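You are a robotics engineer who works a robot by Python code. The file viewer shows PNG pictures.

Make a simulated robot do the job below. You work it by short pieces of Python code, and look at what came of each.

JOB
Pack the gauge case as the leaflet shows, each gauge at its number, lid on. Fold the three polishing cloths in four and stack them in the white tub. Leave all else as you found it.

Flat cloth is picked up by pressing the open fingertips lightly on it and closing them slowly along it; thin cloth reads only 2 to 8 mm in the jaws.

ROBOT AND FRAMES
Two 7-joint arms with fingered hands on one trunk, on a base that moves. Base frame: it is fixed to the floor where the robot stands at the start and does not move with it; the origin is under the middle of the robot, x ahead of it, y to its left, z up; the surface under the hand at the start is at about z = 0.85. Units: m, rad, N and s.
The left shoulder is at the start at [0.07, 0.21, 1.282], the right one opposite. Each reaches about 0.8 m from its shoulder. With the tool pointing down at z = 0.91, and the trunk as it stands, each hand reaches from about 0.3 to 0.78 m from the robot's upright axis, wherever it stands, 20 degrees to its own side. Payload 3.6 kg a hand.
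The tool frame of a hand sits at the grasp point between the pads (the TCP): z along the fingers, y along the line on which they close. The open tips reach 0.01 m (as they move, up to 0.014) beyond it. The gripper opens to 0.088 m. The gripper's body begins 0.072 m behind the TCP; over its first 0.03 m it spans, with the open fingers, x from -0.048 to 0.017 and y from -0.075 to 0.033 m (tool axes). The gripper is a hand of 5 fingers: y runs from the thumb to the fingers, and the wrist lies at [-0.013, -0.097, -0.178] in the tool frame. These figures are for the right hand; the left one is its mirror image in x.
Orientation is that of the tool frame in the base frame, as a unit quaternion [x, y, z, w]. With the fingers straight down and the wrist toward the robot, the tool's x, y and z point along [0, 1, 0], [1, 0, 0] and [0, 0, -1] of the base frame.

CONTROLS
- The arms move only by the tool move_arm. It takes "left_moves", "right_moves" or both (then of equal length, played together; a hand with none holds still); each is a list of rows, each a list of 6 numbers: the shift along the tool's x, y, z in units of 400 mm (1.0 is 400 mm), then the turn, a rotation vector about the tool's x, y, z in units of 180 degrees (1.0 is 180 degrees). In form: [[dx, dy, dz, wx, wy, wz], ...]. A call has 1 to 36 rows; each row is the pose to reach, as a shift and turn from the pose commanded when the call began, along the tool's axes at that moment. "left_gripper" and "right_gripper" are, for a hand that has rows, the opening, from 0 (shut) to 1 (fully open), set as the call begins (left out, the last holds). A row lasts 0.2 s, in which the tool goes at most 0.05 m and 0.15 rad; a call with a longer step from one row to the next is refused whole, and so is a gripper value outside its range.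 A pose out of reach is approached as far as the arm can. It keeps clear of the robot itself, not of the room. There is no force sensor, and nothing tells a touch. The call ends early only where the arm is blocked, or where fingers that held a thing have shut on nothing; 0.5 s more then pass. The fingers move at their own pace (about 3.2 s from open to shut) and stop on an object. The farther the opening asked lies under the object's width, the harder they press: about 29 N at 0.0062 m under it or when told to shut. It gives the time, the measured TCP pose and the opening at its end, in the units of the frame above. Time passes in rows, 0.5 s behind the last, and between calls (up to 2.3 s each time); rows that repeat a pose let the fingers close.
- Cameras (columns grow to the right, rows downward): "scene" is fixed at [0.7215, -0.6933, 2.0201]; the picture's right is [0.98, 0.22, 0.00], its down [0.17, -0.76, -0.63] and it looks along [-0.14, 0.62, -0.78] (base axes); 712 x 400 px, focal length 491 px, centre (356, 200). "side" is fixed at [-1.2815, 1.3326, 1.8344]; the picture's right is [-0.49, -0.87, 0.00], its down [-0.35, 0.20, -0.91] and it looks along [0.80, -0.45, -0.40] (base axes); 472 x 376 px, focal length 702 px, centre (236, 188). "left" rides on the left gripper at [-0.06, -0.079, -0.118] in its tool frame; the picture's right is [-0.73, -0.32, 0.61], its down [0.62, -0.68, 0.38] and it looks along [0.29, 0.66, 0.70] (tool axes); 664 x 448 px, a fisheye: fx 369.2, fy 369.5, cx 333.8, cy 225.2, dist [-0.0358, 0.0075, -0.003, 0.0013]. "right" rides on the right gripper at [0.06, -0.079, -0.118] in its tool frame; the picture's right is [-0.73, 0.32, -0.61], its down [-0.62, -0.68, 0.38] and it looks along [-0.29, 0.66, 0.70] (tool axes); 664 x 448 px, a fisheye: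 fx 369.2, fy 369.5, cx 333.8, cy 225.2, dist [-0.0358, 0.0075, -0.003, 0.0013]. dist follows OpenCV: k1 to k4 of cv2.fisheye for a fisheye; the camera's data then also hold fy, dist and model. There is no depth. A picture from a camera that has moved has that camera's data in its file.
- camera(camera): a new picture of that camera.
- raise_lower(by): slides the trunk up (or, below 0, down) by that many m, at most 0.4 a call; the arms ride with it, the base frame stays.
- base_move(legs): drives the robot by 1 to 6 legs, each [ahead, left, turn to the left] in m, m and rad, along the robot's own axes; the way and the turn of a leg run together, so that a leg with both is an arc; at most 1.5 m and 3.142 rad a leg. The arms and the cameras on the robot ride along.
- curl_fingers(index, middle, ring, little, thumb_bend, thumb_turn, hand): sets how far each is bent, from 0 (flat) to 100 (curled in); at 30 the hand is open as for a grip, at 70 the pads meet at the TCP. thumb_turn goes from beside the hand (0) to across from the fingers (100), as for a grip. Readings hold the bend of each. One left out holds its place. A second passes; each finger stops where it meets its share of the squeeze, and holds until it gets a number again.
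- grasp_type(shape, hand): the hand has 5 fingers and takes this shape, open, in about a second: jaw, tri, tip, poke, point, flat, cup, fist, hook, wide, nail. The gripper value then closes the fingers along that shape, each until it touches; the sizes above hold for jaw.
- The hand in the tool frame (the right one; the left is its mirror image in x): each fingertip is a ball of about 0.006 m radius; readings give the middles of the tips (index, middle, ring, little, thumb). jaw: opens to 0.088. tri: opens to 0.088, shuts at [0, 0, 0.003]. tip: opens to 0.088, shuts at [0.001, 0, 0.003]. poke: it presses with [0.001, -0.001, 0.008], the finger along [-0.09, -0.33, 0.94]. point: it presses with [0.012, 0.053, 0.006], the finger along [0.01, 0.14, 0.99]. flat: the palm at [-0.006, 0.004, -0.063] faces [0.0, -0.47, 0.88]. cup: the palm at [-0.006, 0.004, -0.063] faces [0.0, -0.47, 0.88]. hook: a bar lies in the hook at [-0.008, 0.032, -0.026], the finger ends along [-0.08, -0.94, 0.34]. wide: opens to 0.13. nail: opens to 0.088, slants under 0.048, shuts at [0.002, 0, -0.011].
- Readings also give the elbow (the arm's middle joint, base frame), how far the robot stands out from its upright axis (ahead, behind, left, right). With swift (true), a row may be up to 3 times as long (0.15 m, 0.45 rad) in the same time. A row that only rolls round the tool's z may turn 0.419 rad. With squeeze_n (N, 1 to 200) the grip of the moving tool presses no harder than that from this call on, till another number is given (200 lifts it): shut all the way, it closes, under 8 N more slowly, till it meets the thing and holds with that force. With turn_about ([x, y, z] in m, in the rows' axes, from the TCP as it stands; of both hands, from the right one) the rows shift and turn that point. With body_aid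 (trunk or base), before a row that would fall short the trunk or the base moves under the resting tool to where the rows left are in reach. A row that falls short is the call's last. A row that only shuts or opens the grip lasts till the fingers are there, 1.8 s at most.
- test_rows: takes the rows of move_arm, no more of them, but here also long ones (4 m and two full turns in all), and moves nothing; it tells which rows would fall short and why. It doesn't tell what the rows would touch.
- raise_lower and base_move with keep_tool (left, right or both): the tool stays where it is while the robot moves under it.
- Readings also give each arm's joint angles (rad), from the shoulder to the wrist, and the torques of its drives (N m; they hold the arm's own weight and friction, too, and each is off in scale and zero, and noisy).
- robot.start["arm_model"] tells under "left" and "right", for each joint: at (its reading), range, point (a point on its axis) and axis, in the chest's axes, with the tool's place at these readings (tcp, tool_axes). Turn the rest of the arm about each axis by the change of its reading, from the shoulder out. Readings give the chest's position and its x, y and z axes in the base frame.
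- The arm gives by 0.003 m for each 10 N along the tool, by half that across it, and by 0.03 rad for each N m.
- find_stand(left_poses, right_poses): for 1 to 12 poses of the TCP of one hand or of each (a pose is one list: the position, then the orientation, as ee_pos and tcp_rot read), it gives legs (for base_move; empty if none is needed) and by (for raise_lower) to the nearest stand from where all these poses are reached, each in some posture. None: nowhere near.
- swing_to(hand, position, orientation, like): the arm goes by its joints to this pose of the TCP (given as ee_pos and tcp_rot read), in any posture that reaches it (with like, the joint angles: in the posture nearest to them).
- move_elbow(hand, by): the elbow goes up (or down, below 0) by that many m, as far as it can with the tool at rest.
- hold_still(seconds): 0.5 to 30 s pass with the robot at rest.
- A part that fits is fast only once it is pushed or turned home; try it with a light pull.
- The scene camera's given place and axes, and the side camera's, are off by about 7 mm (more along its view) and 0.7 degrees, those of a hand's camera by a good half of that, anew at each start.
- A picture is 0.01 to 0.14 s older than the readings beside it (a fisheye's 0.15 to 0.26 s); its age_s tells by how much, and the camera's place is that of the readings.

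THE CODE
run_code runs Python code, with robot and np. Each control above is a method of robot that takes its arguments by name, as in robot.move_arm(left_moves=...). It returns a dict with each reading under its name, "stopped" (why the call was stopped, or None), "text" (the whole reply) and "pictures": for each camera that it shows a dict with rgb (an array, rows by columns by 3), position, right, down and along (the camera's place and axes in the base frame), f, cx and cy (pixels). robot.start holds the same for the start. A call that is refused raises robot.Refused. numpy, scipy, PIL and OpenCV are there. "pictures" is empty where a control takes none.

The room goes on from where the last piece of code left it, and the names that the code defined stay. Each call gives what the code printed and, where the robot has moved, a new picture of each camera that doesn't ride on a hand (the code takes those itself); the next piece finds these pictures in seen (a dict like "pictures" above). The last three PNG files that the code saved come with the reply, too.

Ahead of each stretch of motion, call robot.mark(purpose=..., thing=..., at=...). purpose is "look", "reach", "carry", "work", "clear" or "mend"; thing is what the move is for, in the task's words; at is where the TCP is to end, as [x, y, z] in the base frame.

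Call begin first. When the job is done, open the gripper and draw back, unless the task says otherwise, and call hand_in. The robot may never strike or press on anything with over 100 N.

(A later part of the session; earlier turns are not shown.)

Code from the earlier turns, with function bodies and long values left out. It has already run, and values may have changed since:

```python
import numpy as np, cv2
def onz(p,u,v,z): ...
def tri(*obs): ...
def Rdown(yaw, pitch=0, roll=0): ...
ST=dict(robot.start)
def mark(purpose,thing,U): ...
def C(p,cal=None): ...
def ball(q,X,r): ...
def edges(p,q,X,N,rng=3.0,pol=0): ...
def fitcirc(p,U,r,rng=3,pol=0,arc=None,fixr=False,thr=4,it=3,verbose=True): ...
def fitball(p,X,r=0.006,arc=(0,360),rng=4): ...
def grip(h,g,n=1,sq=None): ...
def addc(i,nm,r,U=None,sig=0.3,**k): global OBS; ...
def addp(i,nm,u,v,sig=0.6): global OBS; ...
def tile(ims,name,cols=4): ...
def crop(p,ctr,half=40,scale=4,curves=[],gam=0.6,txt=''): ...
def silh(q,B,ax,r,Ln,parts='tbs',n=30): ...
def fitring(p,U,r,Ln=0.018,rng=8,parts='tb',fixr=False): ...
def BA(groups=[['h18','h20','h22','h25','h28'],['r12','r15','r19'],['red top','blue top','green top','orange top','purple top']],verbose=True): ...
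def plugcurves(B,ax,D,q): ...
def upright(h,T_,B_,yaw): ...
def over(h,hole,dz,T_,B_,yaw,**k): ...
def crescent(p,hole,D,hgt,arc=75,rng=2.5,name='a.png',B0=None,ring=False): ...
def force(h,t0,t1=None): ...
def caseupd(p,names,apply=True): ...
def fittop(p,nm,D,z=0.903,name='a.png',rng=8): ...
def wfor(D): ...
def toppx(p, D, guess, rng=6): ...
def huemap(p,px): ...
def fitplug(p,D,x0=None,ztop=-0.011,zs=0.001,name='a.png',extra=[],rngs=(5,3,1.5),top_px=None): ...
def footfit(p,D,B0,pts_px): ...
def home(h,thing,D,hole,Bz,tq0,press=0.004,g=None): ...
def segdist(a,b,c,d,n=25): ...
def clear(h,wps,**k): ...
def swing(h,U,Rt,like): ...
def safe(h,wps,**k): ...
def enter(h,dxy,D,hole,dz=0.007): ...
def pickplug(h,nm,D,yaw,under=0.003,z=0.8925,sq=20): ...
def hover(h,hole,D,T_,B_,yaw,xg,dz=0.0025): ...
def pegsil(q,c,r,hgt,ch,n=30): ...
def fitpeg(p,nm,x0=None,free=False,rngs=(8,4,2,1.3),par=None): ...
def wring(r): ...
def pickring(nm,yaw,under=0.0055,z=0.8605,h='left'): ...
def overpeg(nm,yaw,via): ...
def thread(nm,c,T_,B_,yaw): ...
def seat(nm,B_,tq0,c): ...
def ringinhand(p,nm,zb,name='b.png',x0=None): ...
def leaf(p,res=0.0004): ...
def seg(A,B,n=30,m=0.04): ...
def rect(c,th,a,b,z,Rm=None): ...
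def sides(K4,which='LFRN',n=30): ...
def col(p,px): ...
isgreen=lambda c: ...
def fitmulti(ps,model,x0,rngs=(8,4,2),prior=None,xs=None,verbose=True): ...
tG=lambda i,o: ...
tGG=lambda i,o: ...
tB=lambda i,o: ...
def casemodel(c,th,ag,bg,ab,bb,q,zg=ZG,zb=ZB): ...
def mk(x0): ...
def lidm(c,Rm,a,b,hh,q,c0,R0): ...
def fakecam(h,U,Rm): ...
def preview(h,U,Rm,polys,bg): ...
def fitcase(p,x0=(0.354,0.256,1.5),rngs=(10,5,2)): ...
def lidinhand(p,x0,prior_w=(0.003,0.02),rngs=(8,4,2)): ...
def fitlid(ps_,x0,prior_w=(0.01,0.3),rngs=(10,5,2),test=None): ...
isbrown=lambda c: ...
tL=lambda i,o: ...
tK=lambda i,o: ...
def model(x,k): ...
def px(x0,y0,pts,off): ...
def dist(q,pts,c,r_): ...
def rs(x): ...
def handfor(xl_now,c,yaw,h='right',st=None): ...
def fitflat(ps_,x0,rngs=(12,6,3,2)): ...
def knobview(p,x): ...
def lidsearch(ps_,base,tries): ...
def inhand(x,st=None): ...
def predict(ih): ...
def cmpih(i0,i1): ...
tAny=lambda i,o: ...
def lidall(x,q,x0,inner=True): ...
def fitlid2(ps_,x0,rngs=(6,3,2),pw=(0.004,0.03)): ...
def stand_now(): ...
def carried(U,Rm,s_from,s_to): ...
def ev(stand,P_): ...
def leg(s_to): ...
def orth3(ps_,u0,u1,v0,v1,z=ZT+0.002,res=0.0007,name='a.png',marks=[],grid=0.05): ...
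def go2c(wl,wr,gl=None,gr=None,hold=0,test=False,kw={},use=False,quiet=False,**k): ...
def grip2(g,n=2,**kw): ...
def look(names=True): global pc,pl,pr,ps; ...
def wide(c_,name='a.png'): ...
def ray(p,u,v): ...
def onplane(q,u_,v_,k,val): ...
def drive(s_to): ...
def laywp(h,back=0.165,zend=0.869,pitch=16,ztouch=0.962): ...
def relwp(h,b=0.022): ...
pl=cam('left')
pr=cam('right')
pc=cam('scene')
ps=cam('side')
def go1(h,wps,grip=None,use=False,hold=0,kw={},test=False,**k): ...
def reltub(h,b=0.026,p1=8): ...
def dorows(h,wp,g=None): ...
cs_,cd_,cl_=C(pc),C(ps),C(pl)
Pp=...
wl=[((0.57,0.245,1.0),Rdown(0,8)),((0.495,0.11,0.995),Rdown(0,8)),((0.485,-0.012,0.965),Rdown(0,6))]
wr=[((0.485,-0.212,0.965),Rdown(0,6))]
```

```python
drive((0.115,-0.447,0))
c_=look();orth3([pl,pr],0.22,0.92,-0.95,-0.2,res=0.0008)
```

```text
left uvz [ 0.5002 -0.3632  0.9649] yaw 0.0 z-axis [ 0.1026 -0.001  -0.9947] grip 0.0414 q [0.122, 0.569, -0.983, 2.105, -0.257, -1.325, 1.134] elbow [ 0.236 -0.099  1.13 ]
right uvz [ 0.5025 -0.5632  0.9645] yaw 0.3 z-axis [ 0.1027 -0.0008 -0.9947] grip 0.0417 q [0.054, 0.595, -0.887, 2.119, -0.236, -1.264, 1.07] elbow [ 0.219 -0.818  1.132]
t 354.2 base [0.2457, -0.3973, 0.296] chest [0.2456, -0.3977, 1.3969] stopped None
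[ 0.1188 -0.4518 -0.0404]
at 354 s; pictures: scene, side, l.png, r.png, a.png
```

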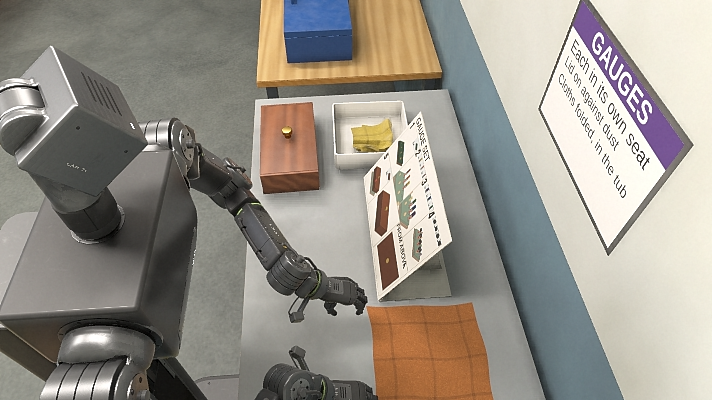

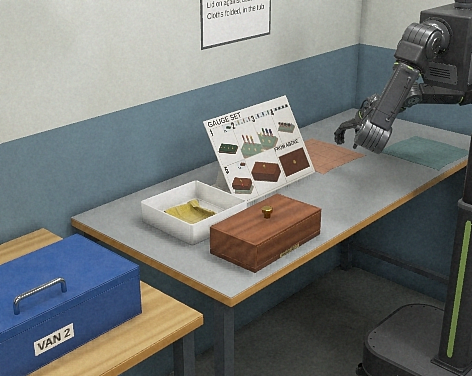

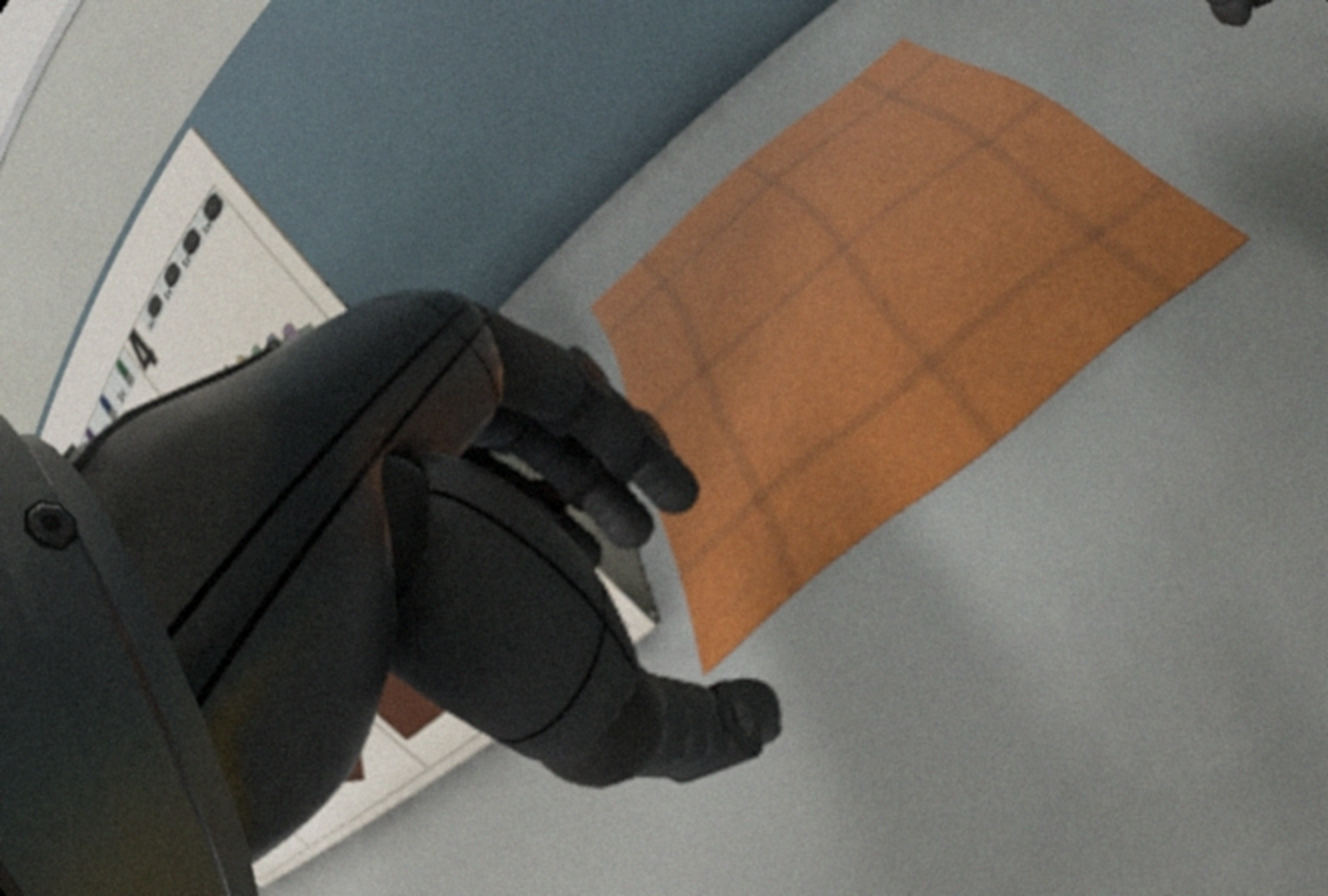

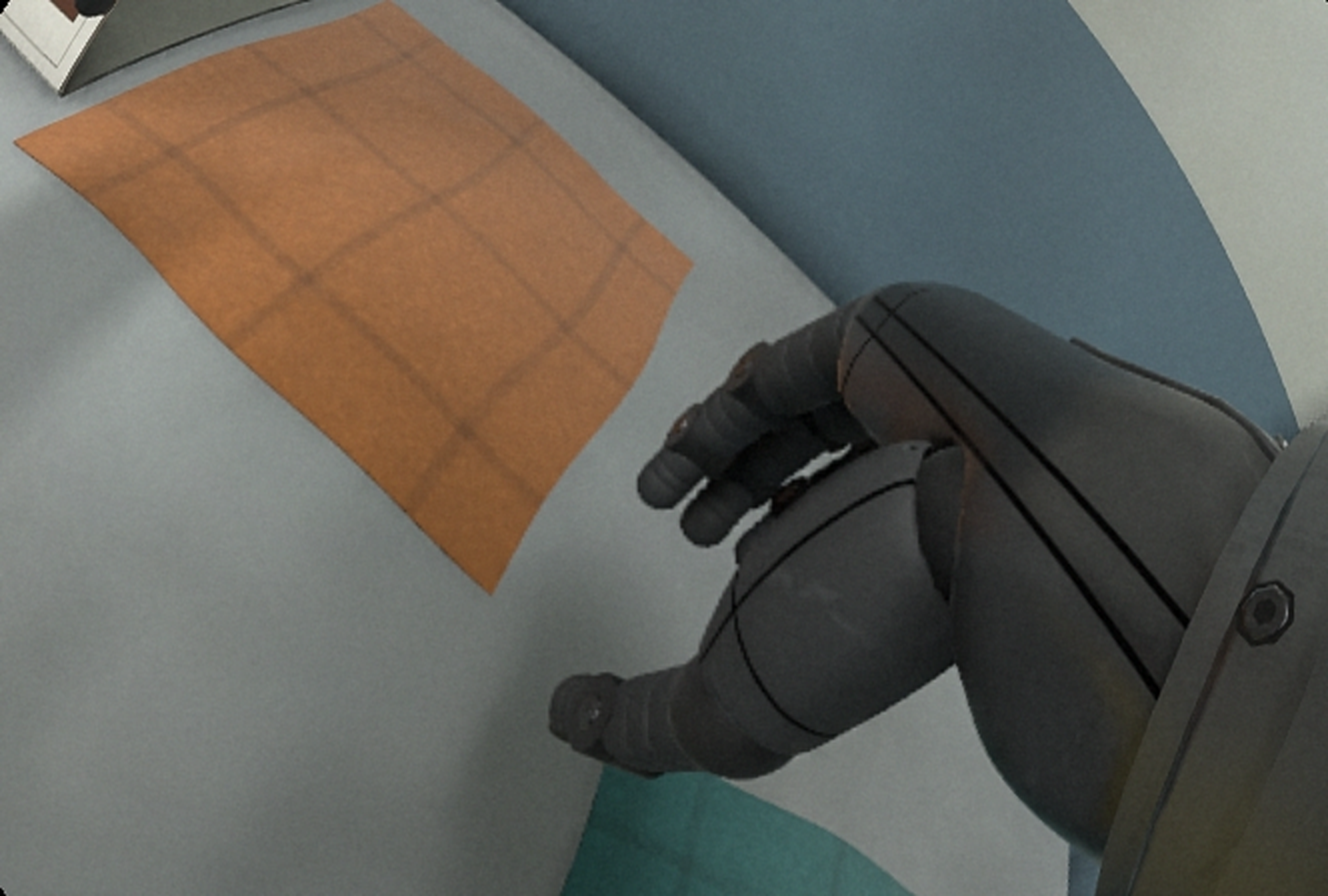

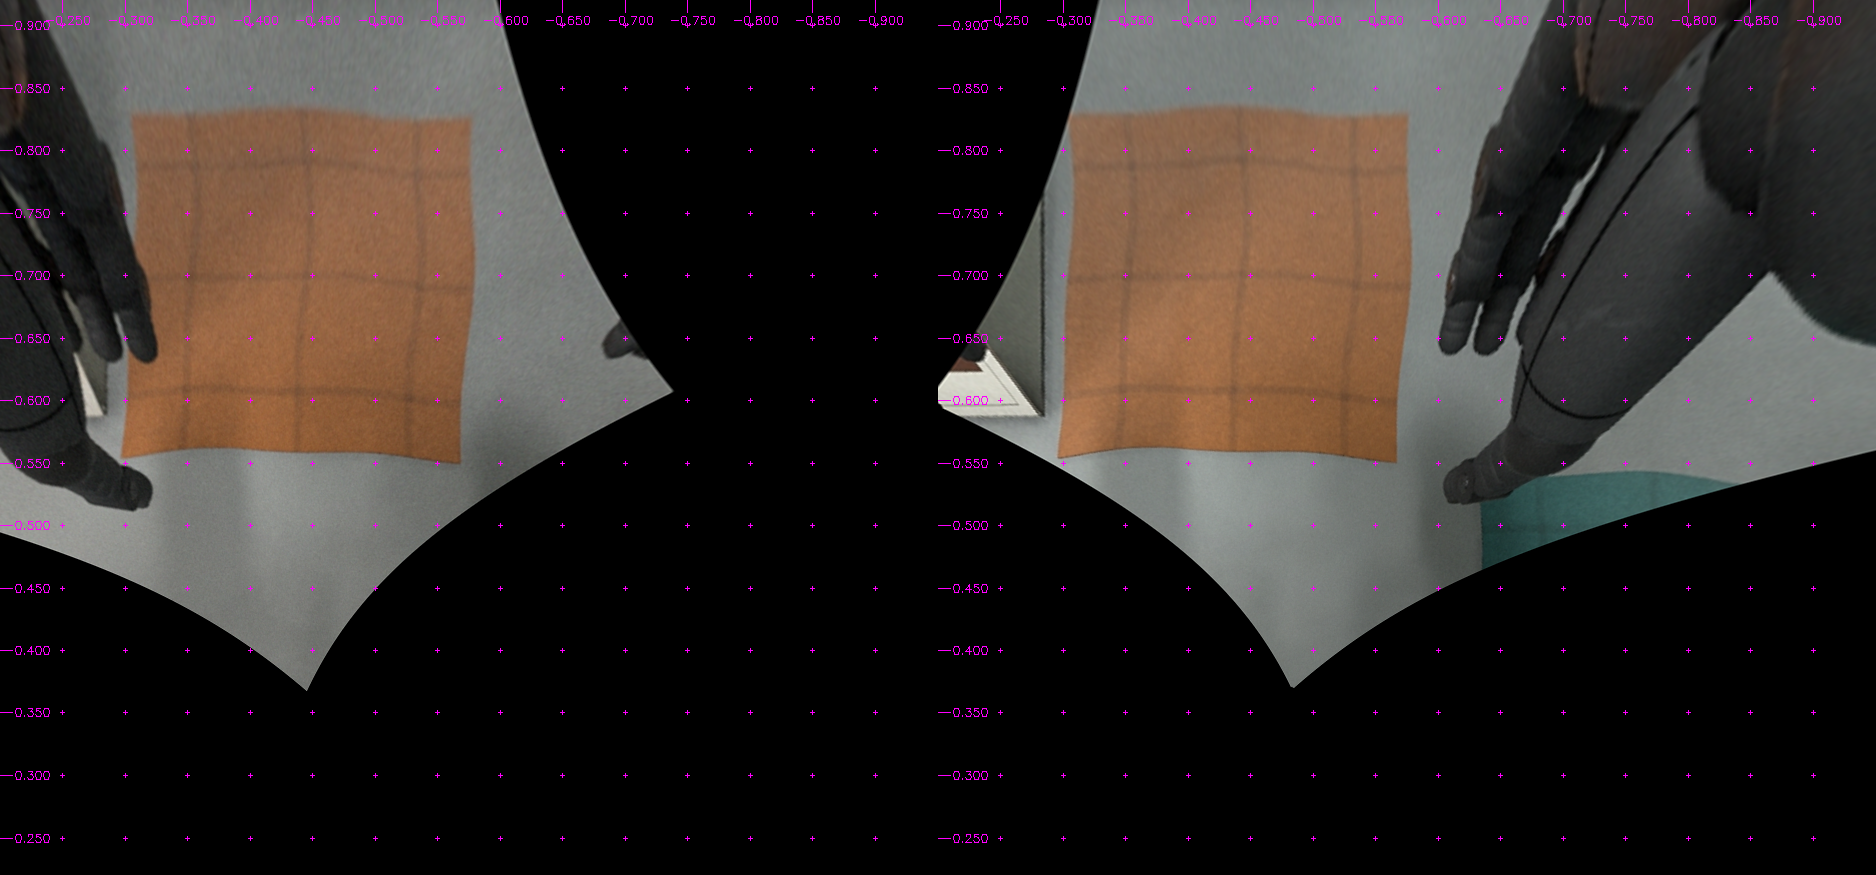

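```python
print(ST['left_fingertips'],ST['right_fingertips'])
yw=-1.7
wl=[((0.62,-0.356,0.925),Rdown(yw,2)),((0.695,-0.351,0.89),Rdown(yw,0)),((0.695,-0.351,0.8575),Rdown(yw,0))]
wr=[((0.615,-0.555,0.925),Rdown(yw,2)),((0.689,-0.553,0.891),Rdown(yw,0)),((0.689,-0.553,0.8585),Rdown(yw,0))]
go2c(wl,wr,rad=0.025,vend=(0.005,0.015),hold=1)
c_=look();wide(np.array([0.69,-0.42,0.90]))
```

```text
[[-0.0051, 0.0268, 0.0039], [0.0092, 0.0264, 0.0034], [0.0237, 0.027, -0.0008], [0.0361, 0.0293, -0.0104], [-0.0001, -0.0282, 0.0027]] [[0.0056, 0.0273, 0.0031], [-0.0097, 0.0268, 0.0036], [-0.0231, 0.0271, -0.0001], [-0.0365, 0.0292, -0.0103], [-0.0009, -0.0278, 0.0026]]
left uvz [ 0.6955 -0.353   0.8599] yaw -1.7 z-axis [ 0.0033  0.0023 -1.    ] grip 0.0417 q [0.564, 0.225, -0.932, 0.998, 0.105, -0.757, 0.848] elbow [ 0.365 -0.199  1.15 ]
right uvz [ 0.6889 -0.5543  0.8605] yaw -1.7 z-axis [ 0.0033  0.0023 -1.    ] grip 0.0417 q [0.517, 0.197, -0.855, 1.031, 0.023, -0.806, 0.88] elbow [ 0.354 -0.704  1.142]
t 356.6 base [0.2458, -0.3976, 0.296] chest [0.2467, -0.4002, 1.3975] stopped None
lag mm {'left': array([ 0.5, -2. ,  2.4]), 'right': array([-0.1, -1.3,  2. ])}
at 357 s; pictures: scene, side, l.png, r.png, a.png
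```

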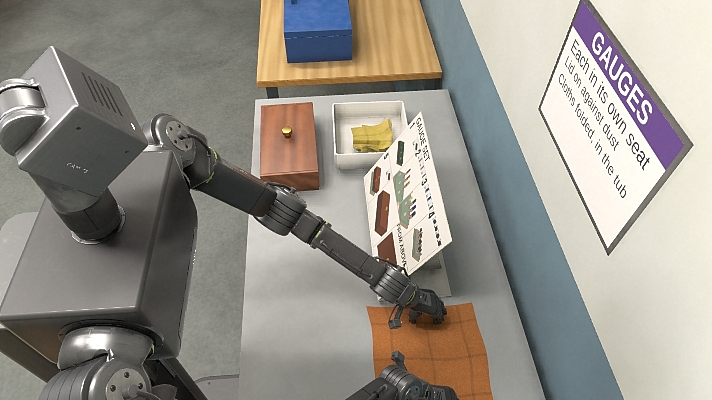

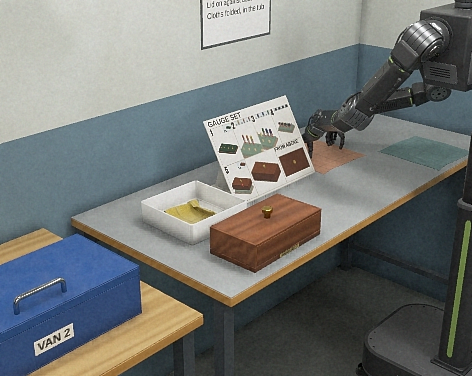

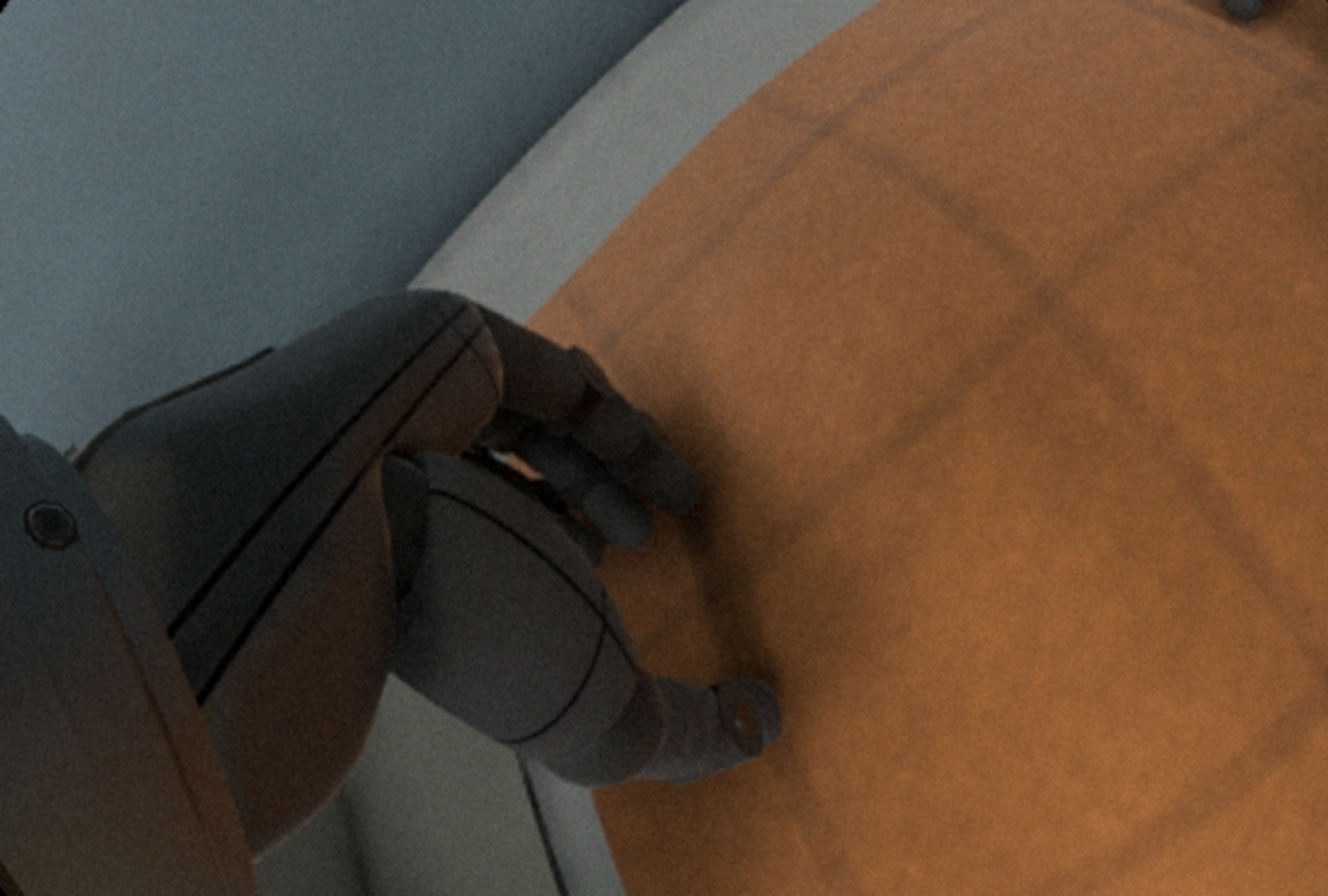

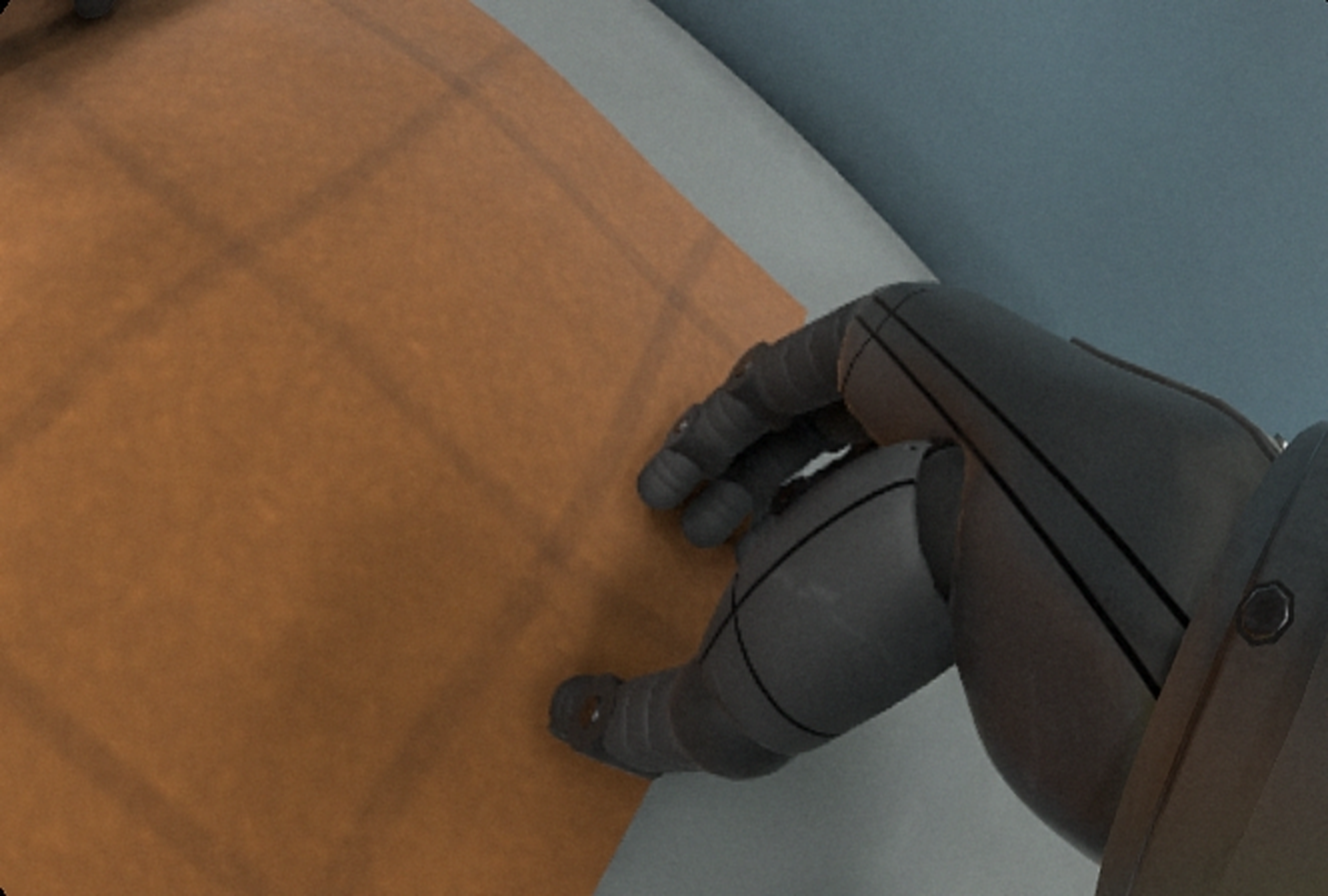

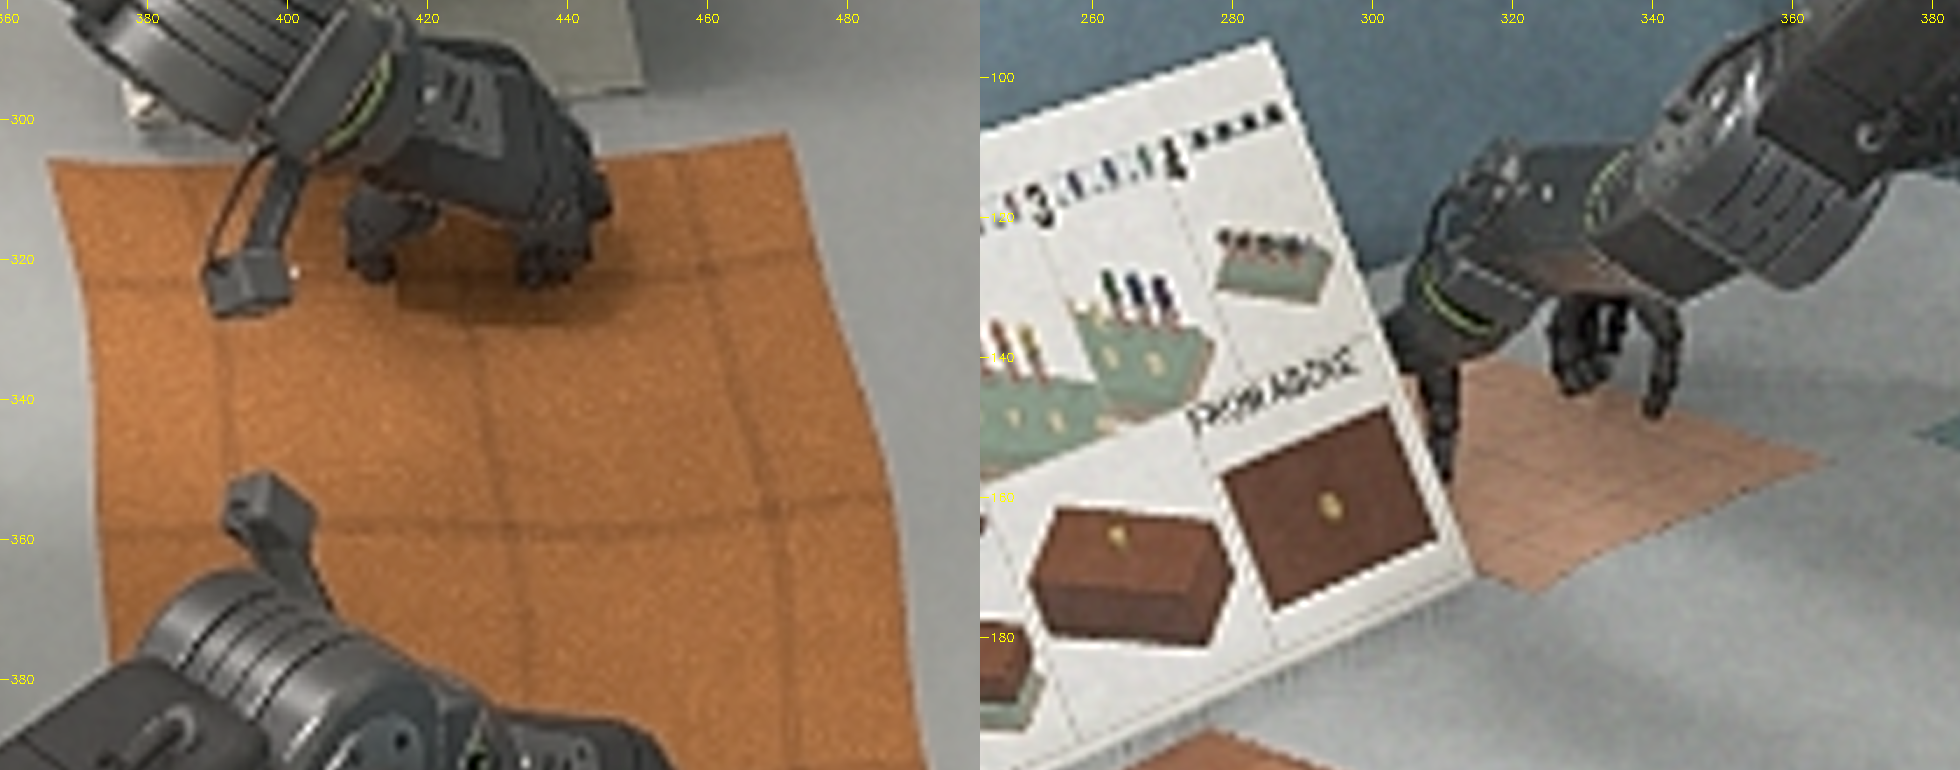

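```python
mark('work','orange polishing cloth',(0.68,-0.353,0.99))
grip2(0)
c_=look();wide(np.array([0.69,-0.42,0.90]))
```

```text
left uvz [ 0.6958 -0.3535  0.8605] yaw -1.7 z-axis [ 0.0016  0.0012 -1.    ] grip 0.0 q [0.567, 0.223, -0.932, 0.997, 0.11, -0.757, 0.845] elbow [ 0.366 -0.2    1.15 ]
right uvz [ 0.6892 -0.5538  0.8609] yaw -1.7 z-axis [ 0.0033  0.0023 -1.    ] grip 0.0 q [0.518, 0.195, -0.855, 1.03, 0.024, -0.806, 0.878] elbow [ 0.354 -0.703  1.142]
t 359.5 base [0.2457, -0.3976, 0.296] chest [0.2461, -0.4003, 1.3973] stopped None
left [[-0.0051, 0.0043, 0.0036], [0.0092, 0.0016, 0.0018], [0.0234, -0.0011, 0.0015], [-0.0013, -0.0076, 0.0032]]
right [[0.0043, 0.0029, 0.0035], [-0.01, 0.003, 0.0045], [-0.0228, -0.0015, 0.0002], [0.0003, -0.0052, 0.0024]]
at 360 s; pictures: scene, side, l.png, r.png, a.png
```

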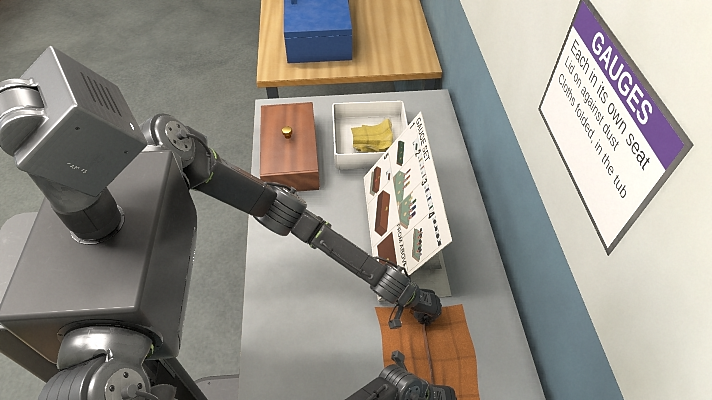

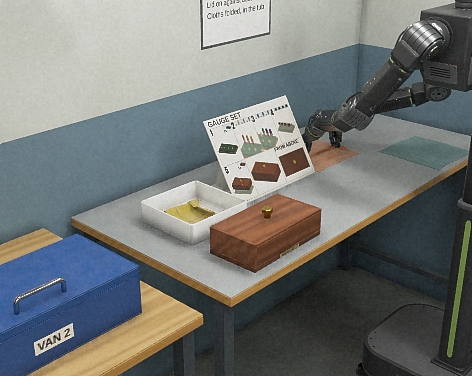

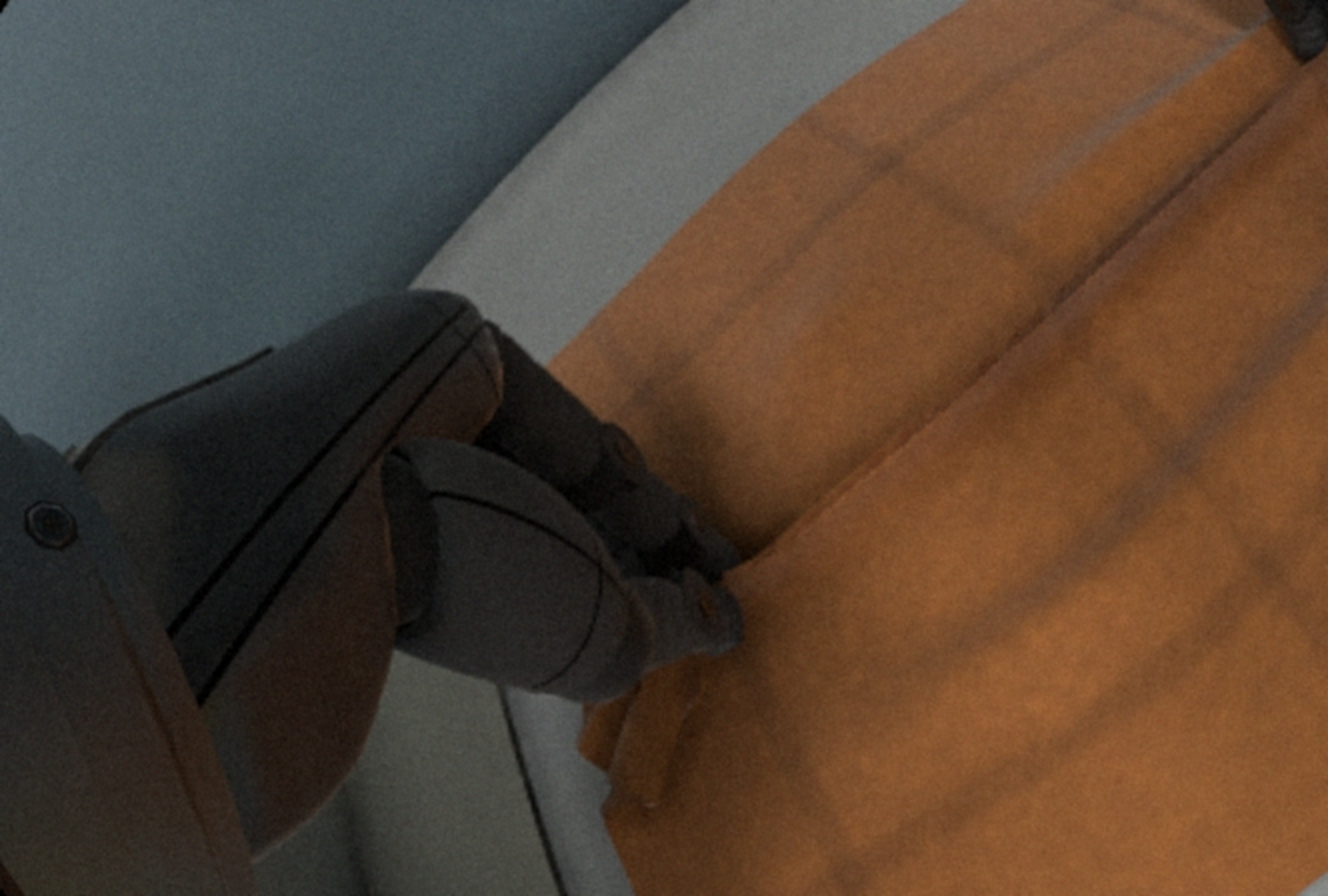

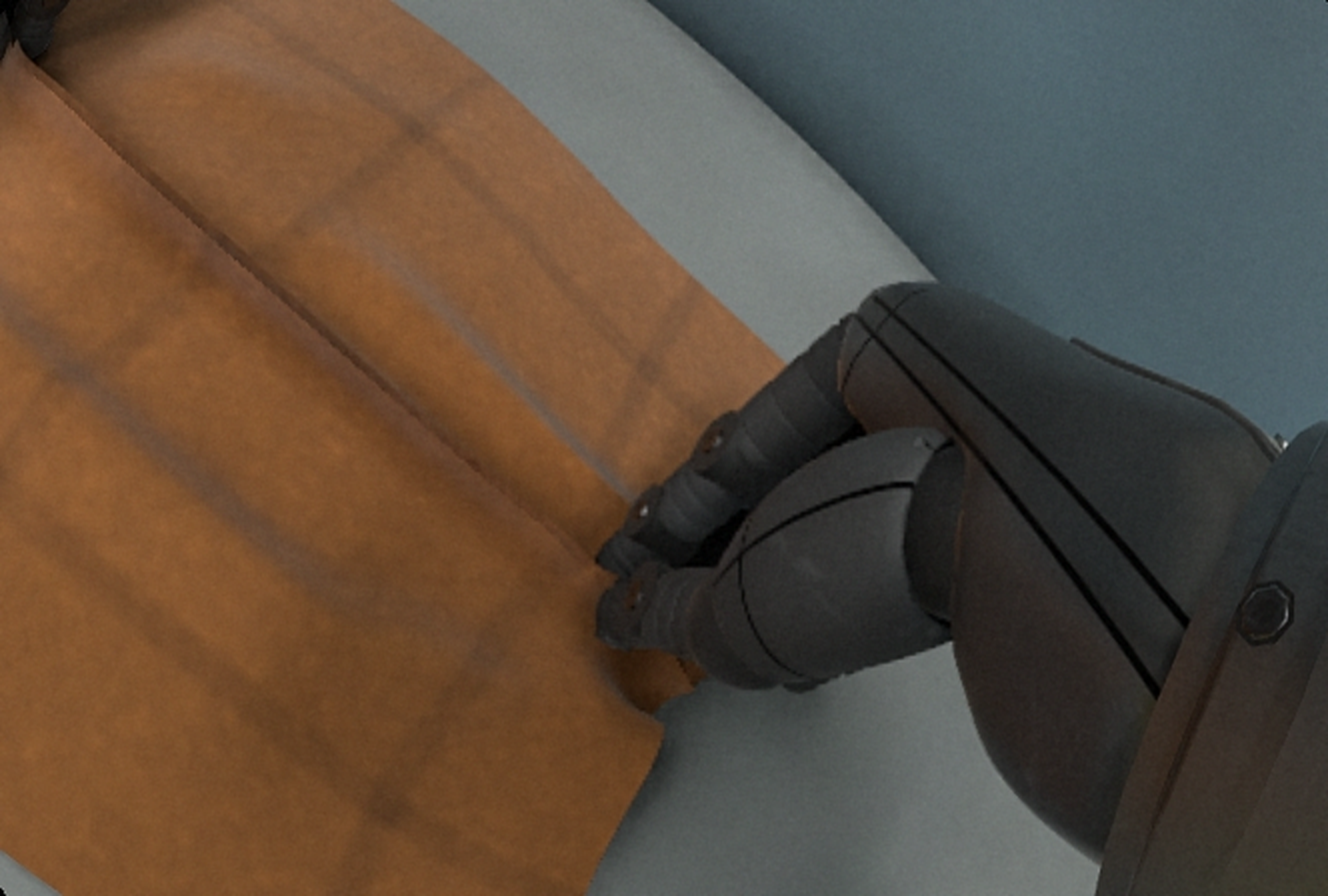

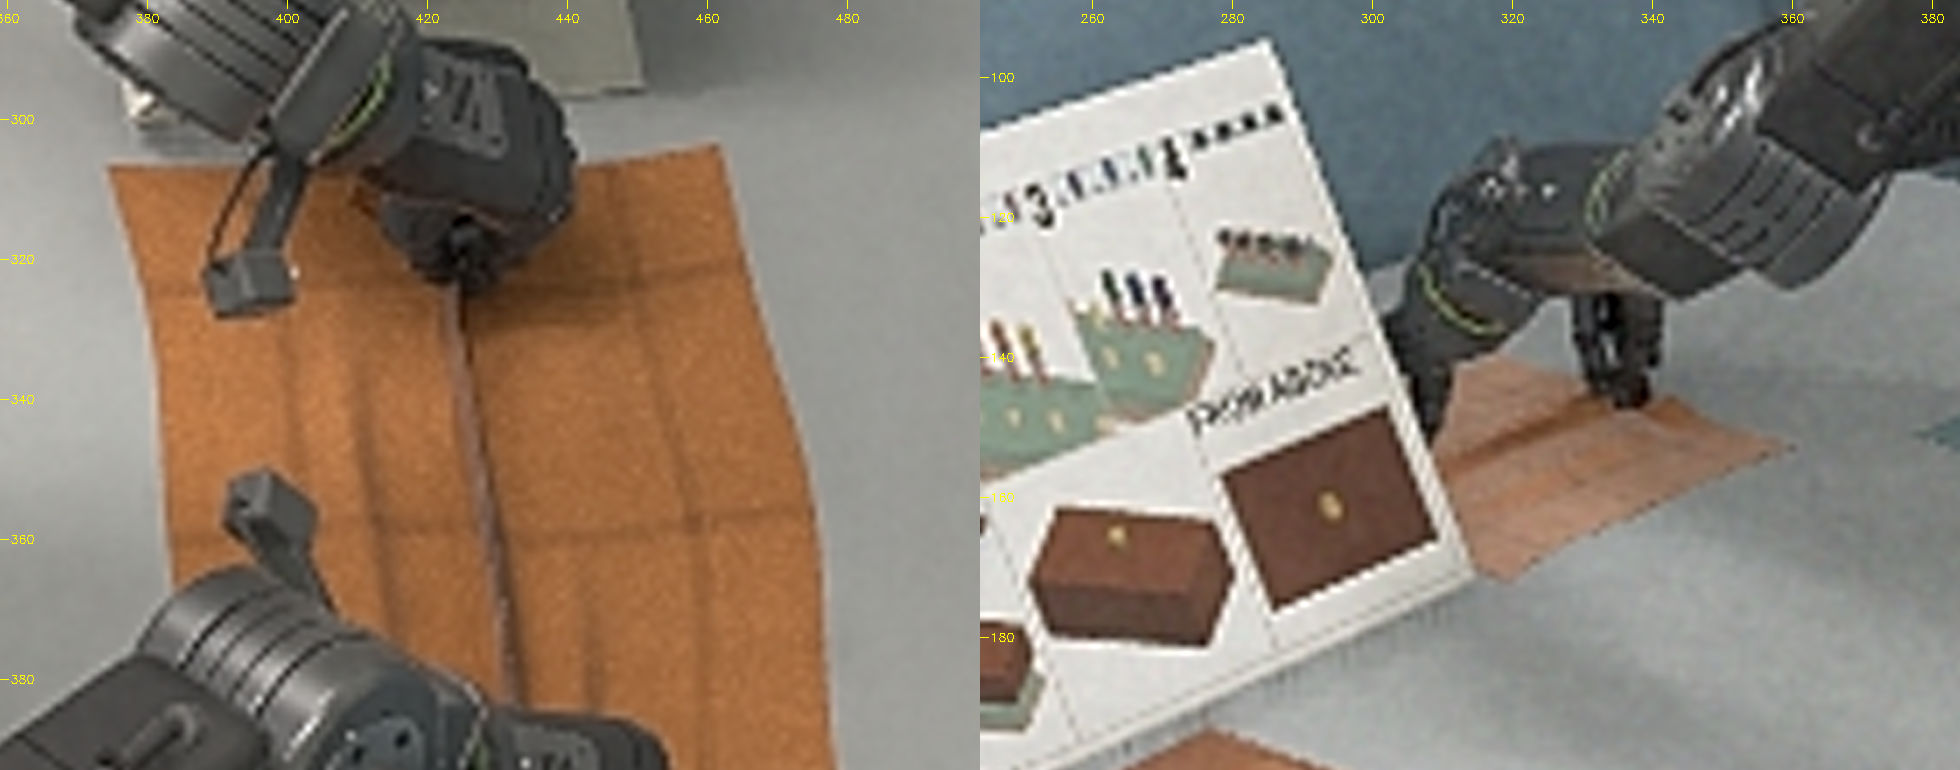

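```python
wl=[((0.695,-0.352,0.90),Rdown(yw,3)),((0.685,-0.353,0.992),Rdown(yw,14))]
wr=[((0.689,-0.553,0.901),Rdown(yw,3)),((0.679,-0.553,0.993),Rdown(yw,14))]
go2c(wl,wr,use=True,v=0.02,hold=1)
c_=look();wide(np.array([0.69,-0.44,0.92]))
```

```text
left uvz [ 0.6854 -0.3547  0.9925] yaw -1.7 z-axis [ 0.2417 -0.0099 -0.9703] grip 0.0 q [0.466, 0.433, -0.874, 1.644, -0.066, -1.031, 0.965] elbow [ 0.334 -0.137  1.149]
right uvz [ 0.6791 -0.5548  0.9933] yaw -1.7 z-axis [ 0.2421 -0.0071 -0.9702] grip 0.0 q [0.41, 0.379, -0.81, 1.663, -0.141, -1.089, 0.955] elbow [ 0.321 -0.759  1.137]
t 362.7 base [0.2457, -0.3976, 0.296] chest [0.2481, -0.3998, 1.3973] stopped None
lag mm {'left': array([ 0.4, -1.7,  0.5]), 'right': array([ 0.1, -1.8,  0.3])}
at 363 s; pictures: scene, side, l.png, r.png, a.png
```

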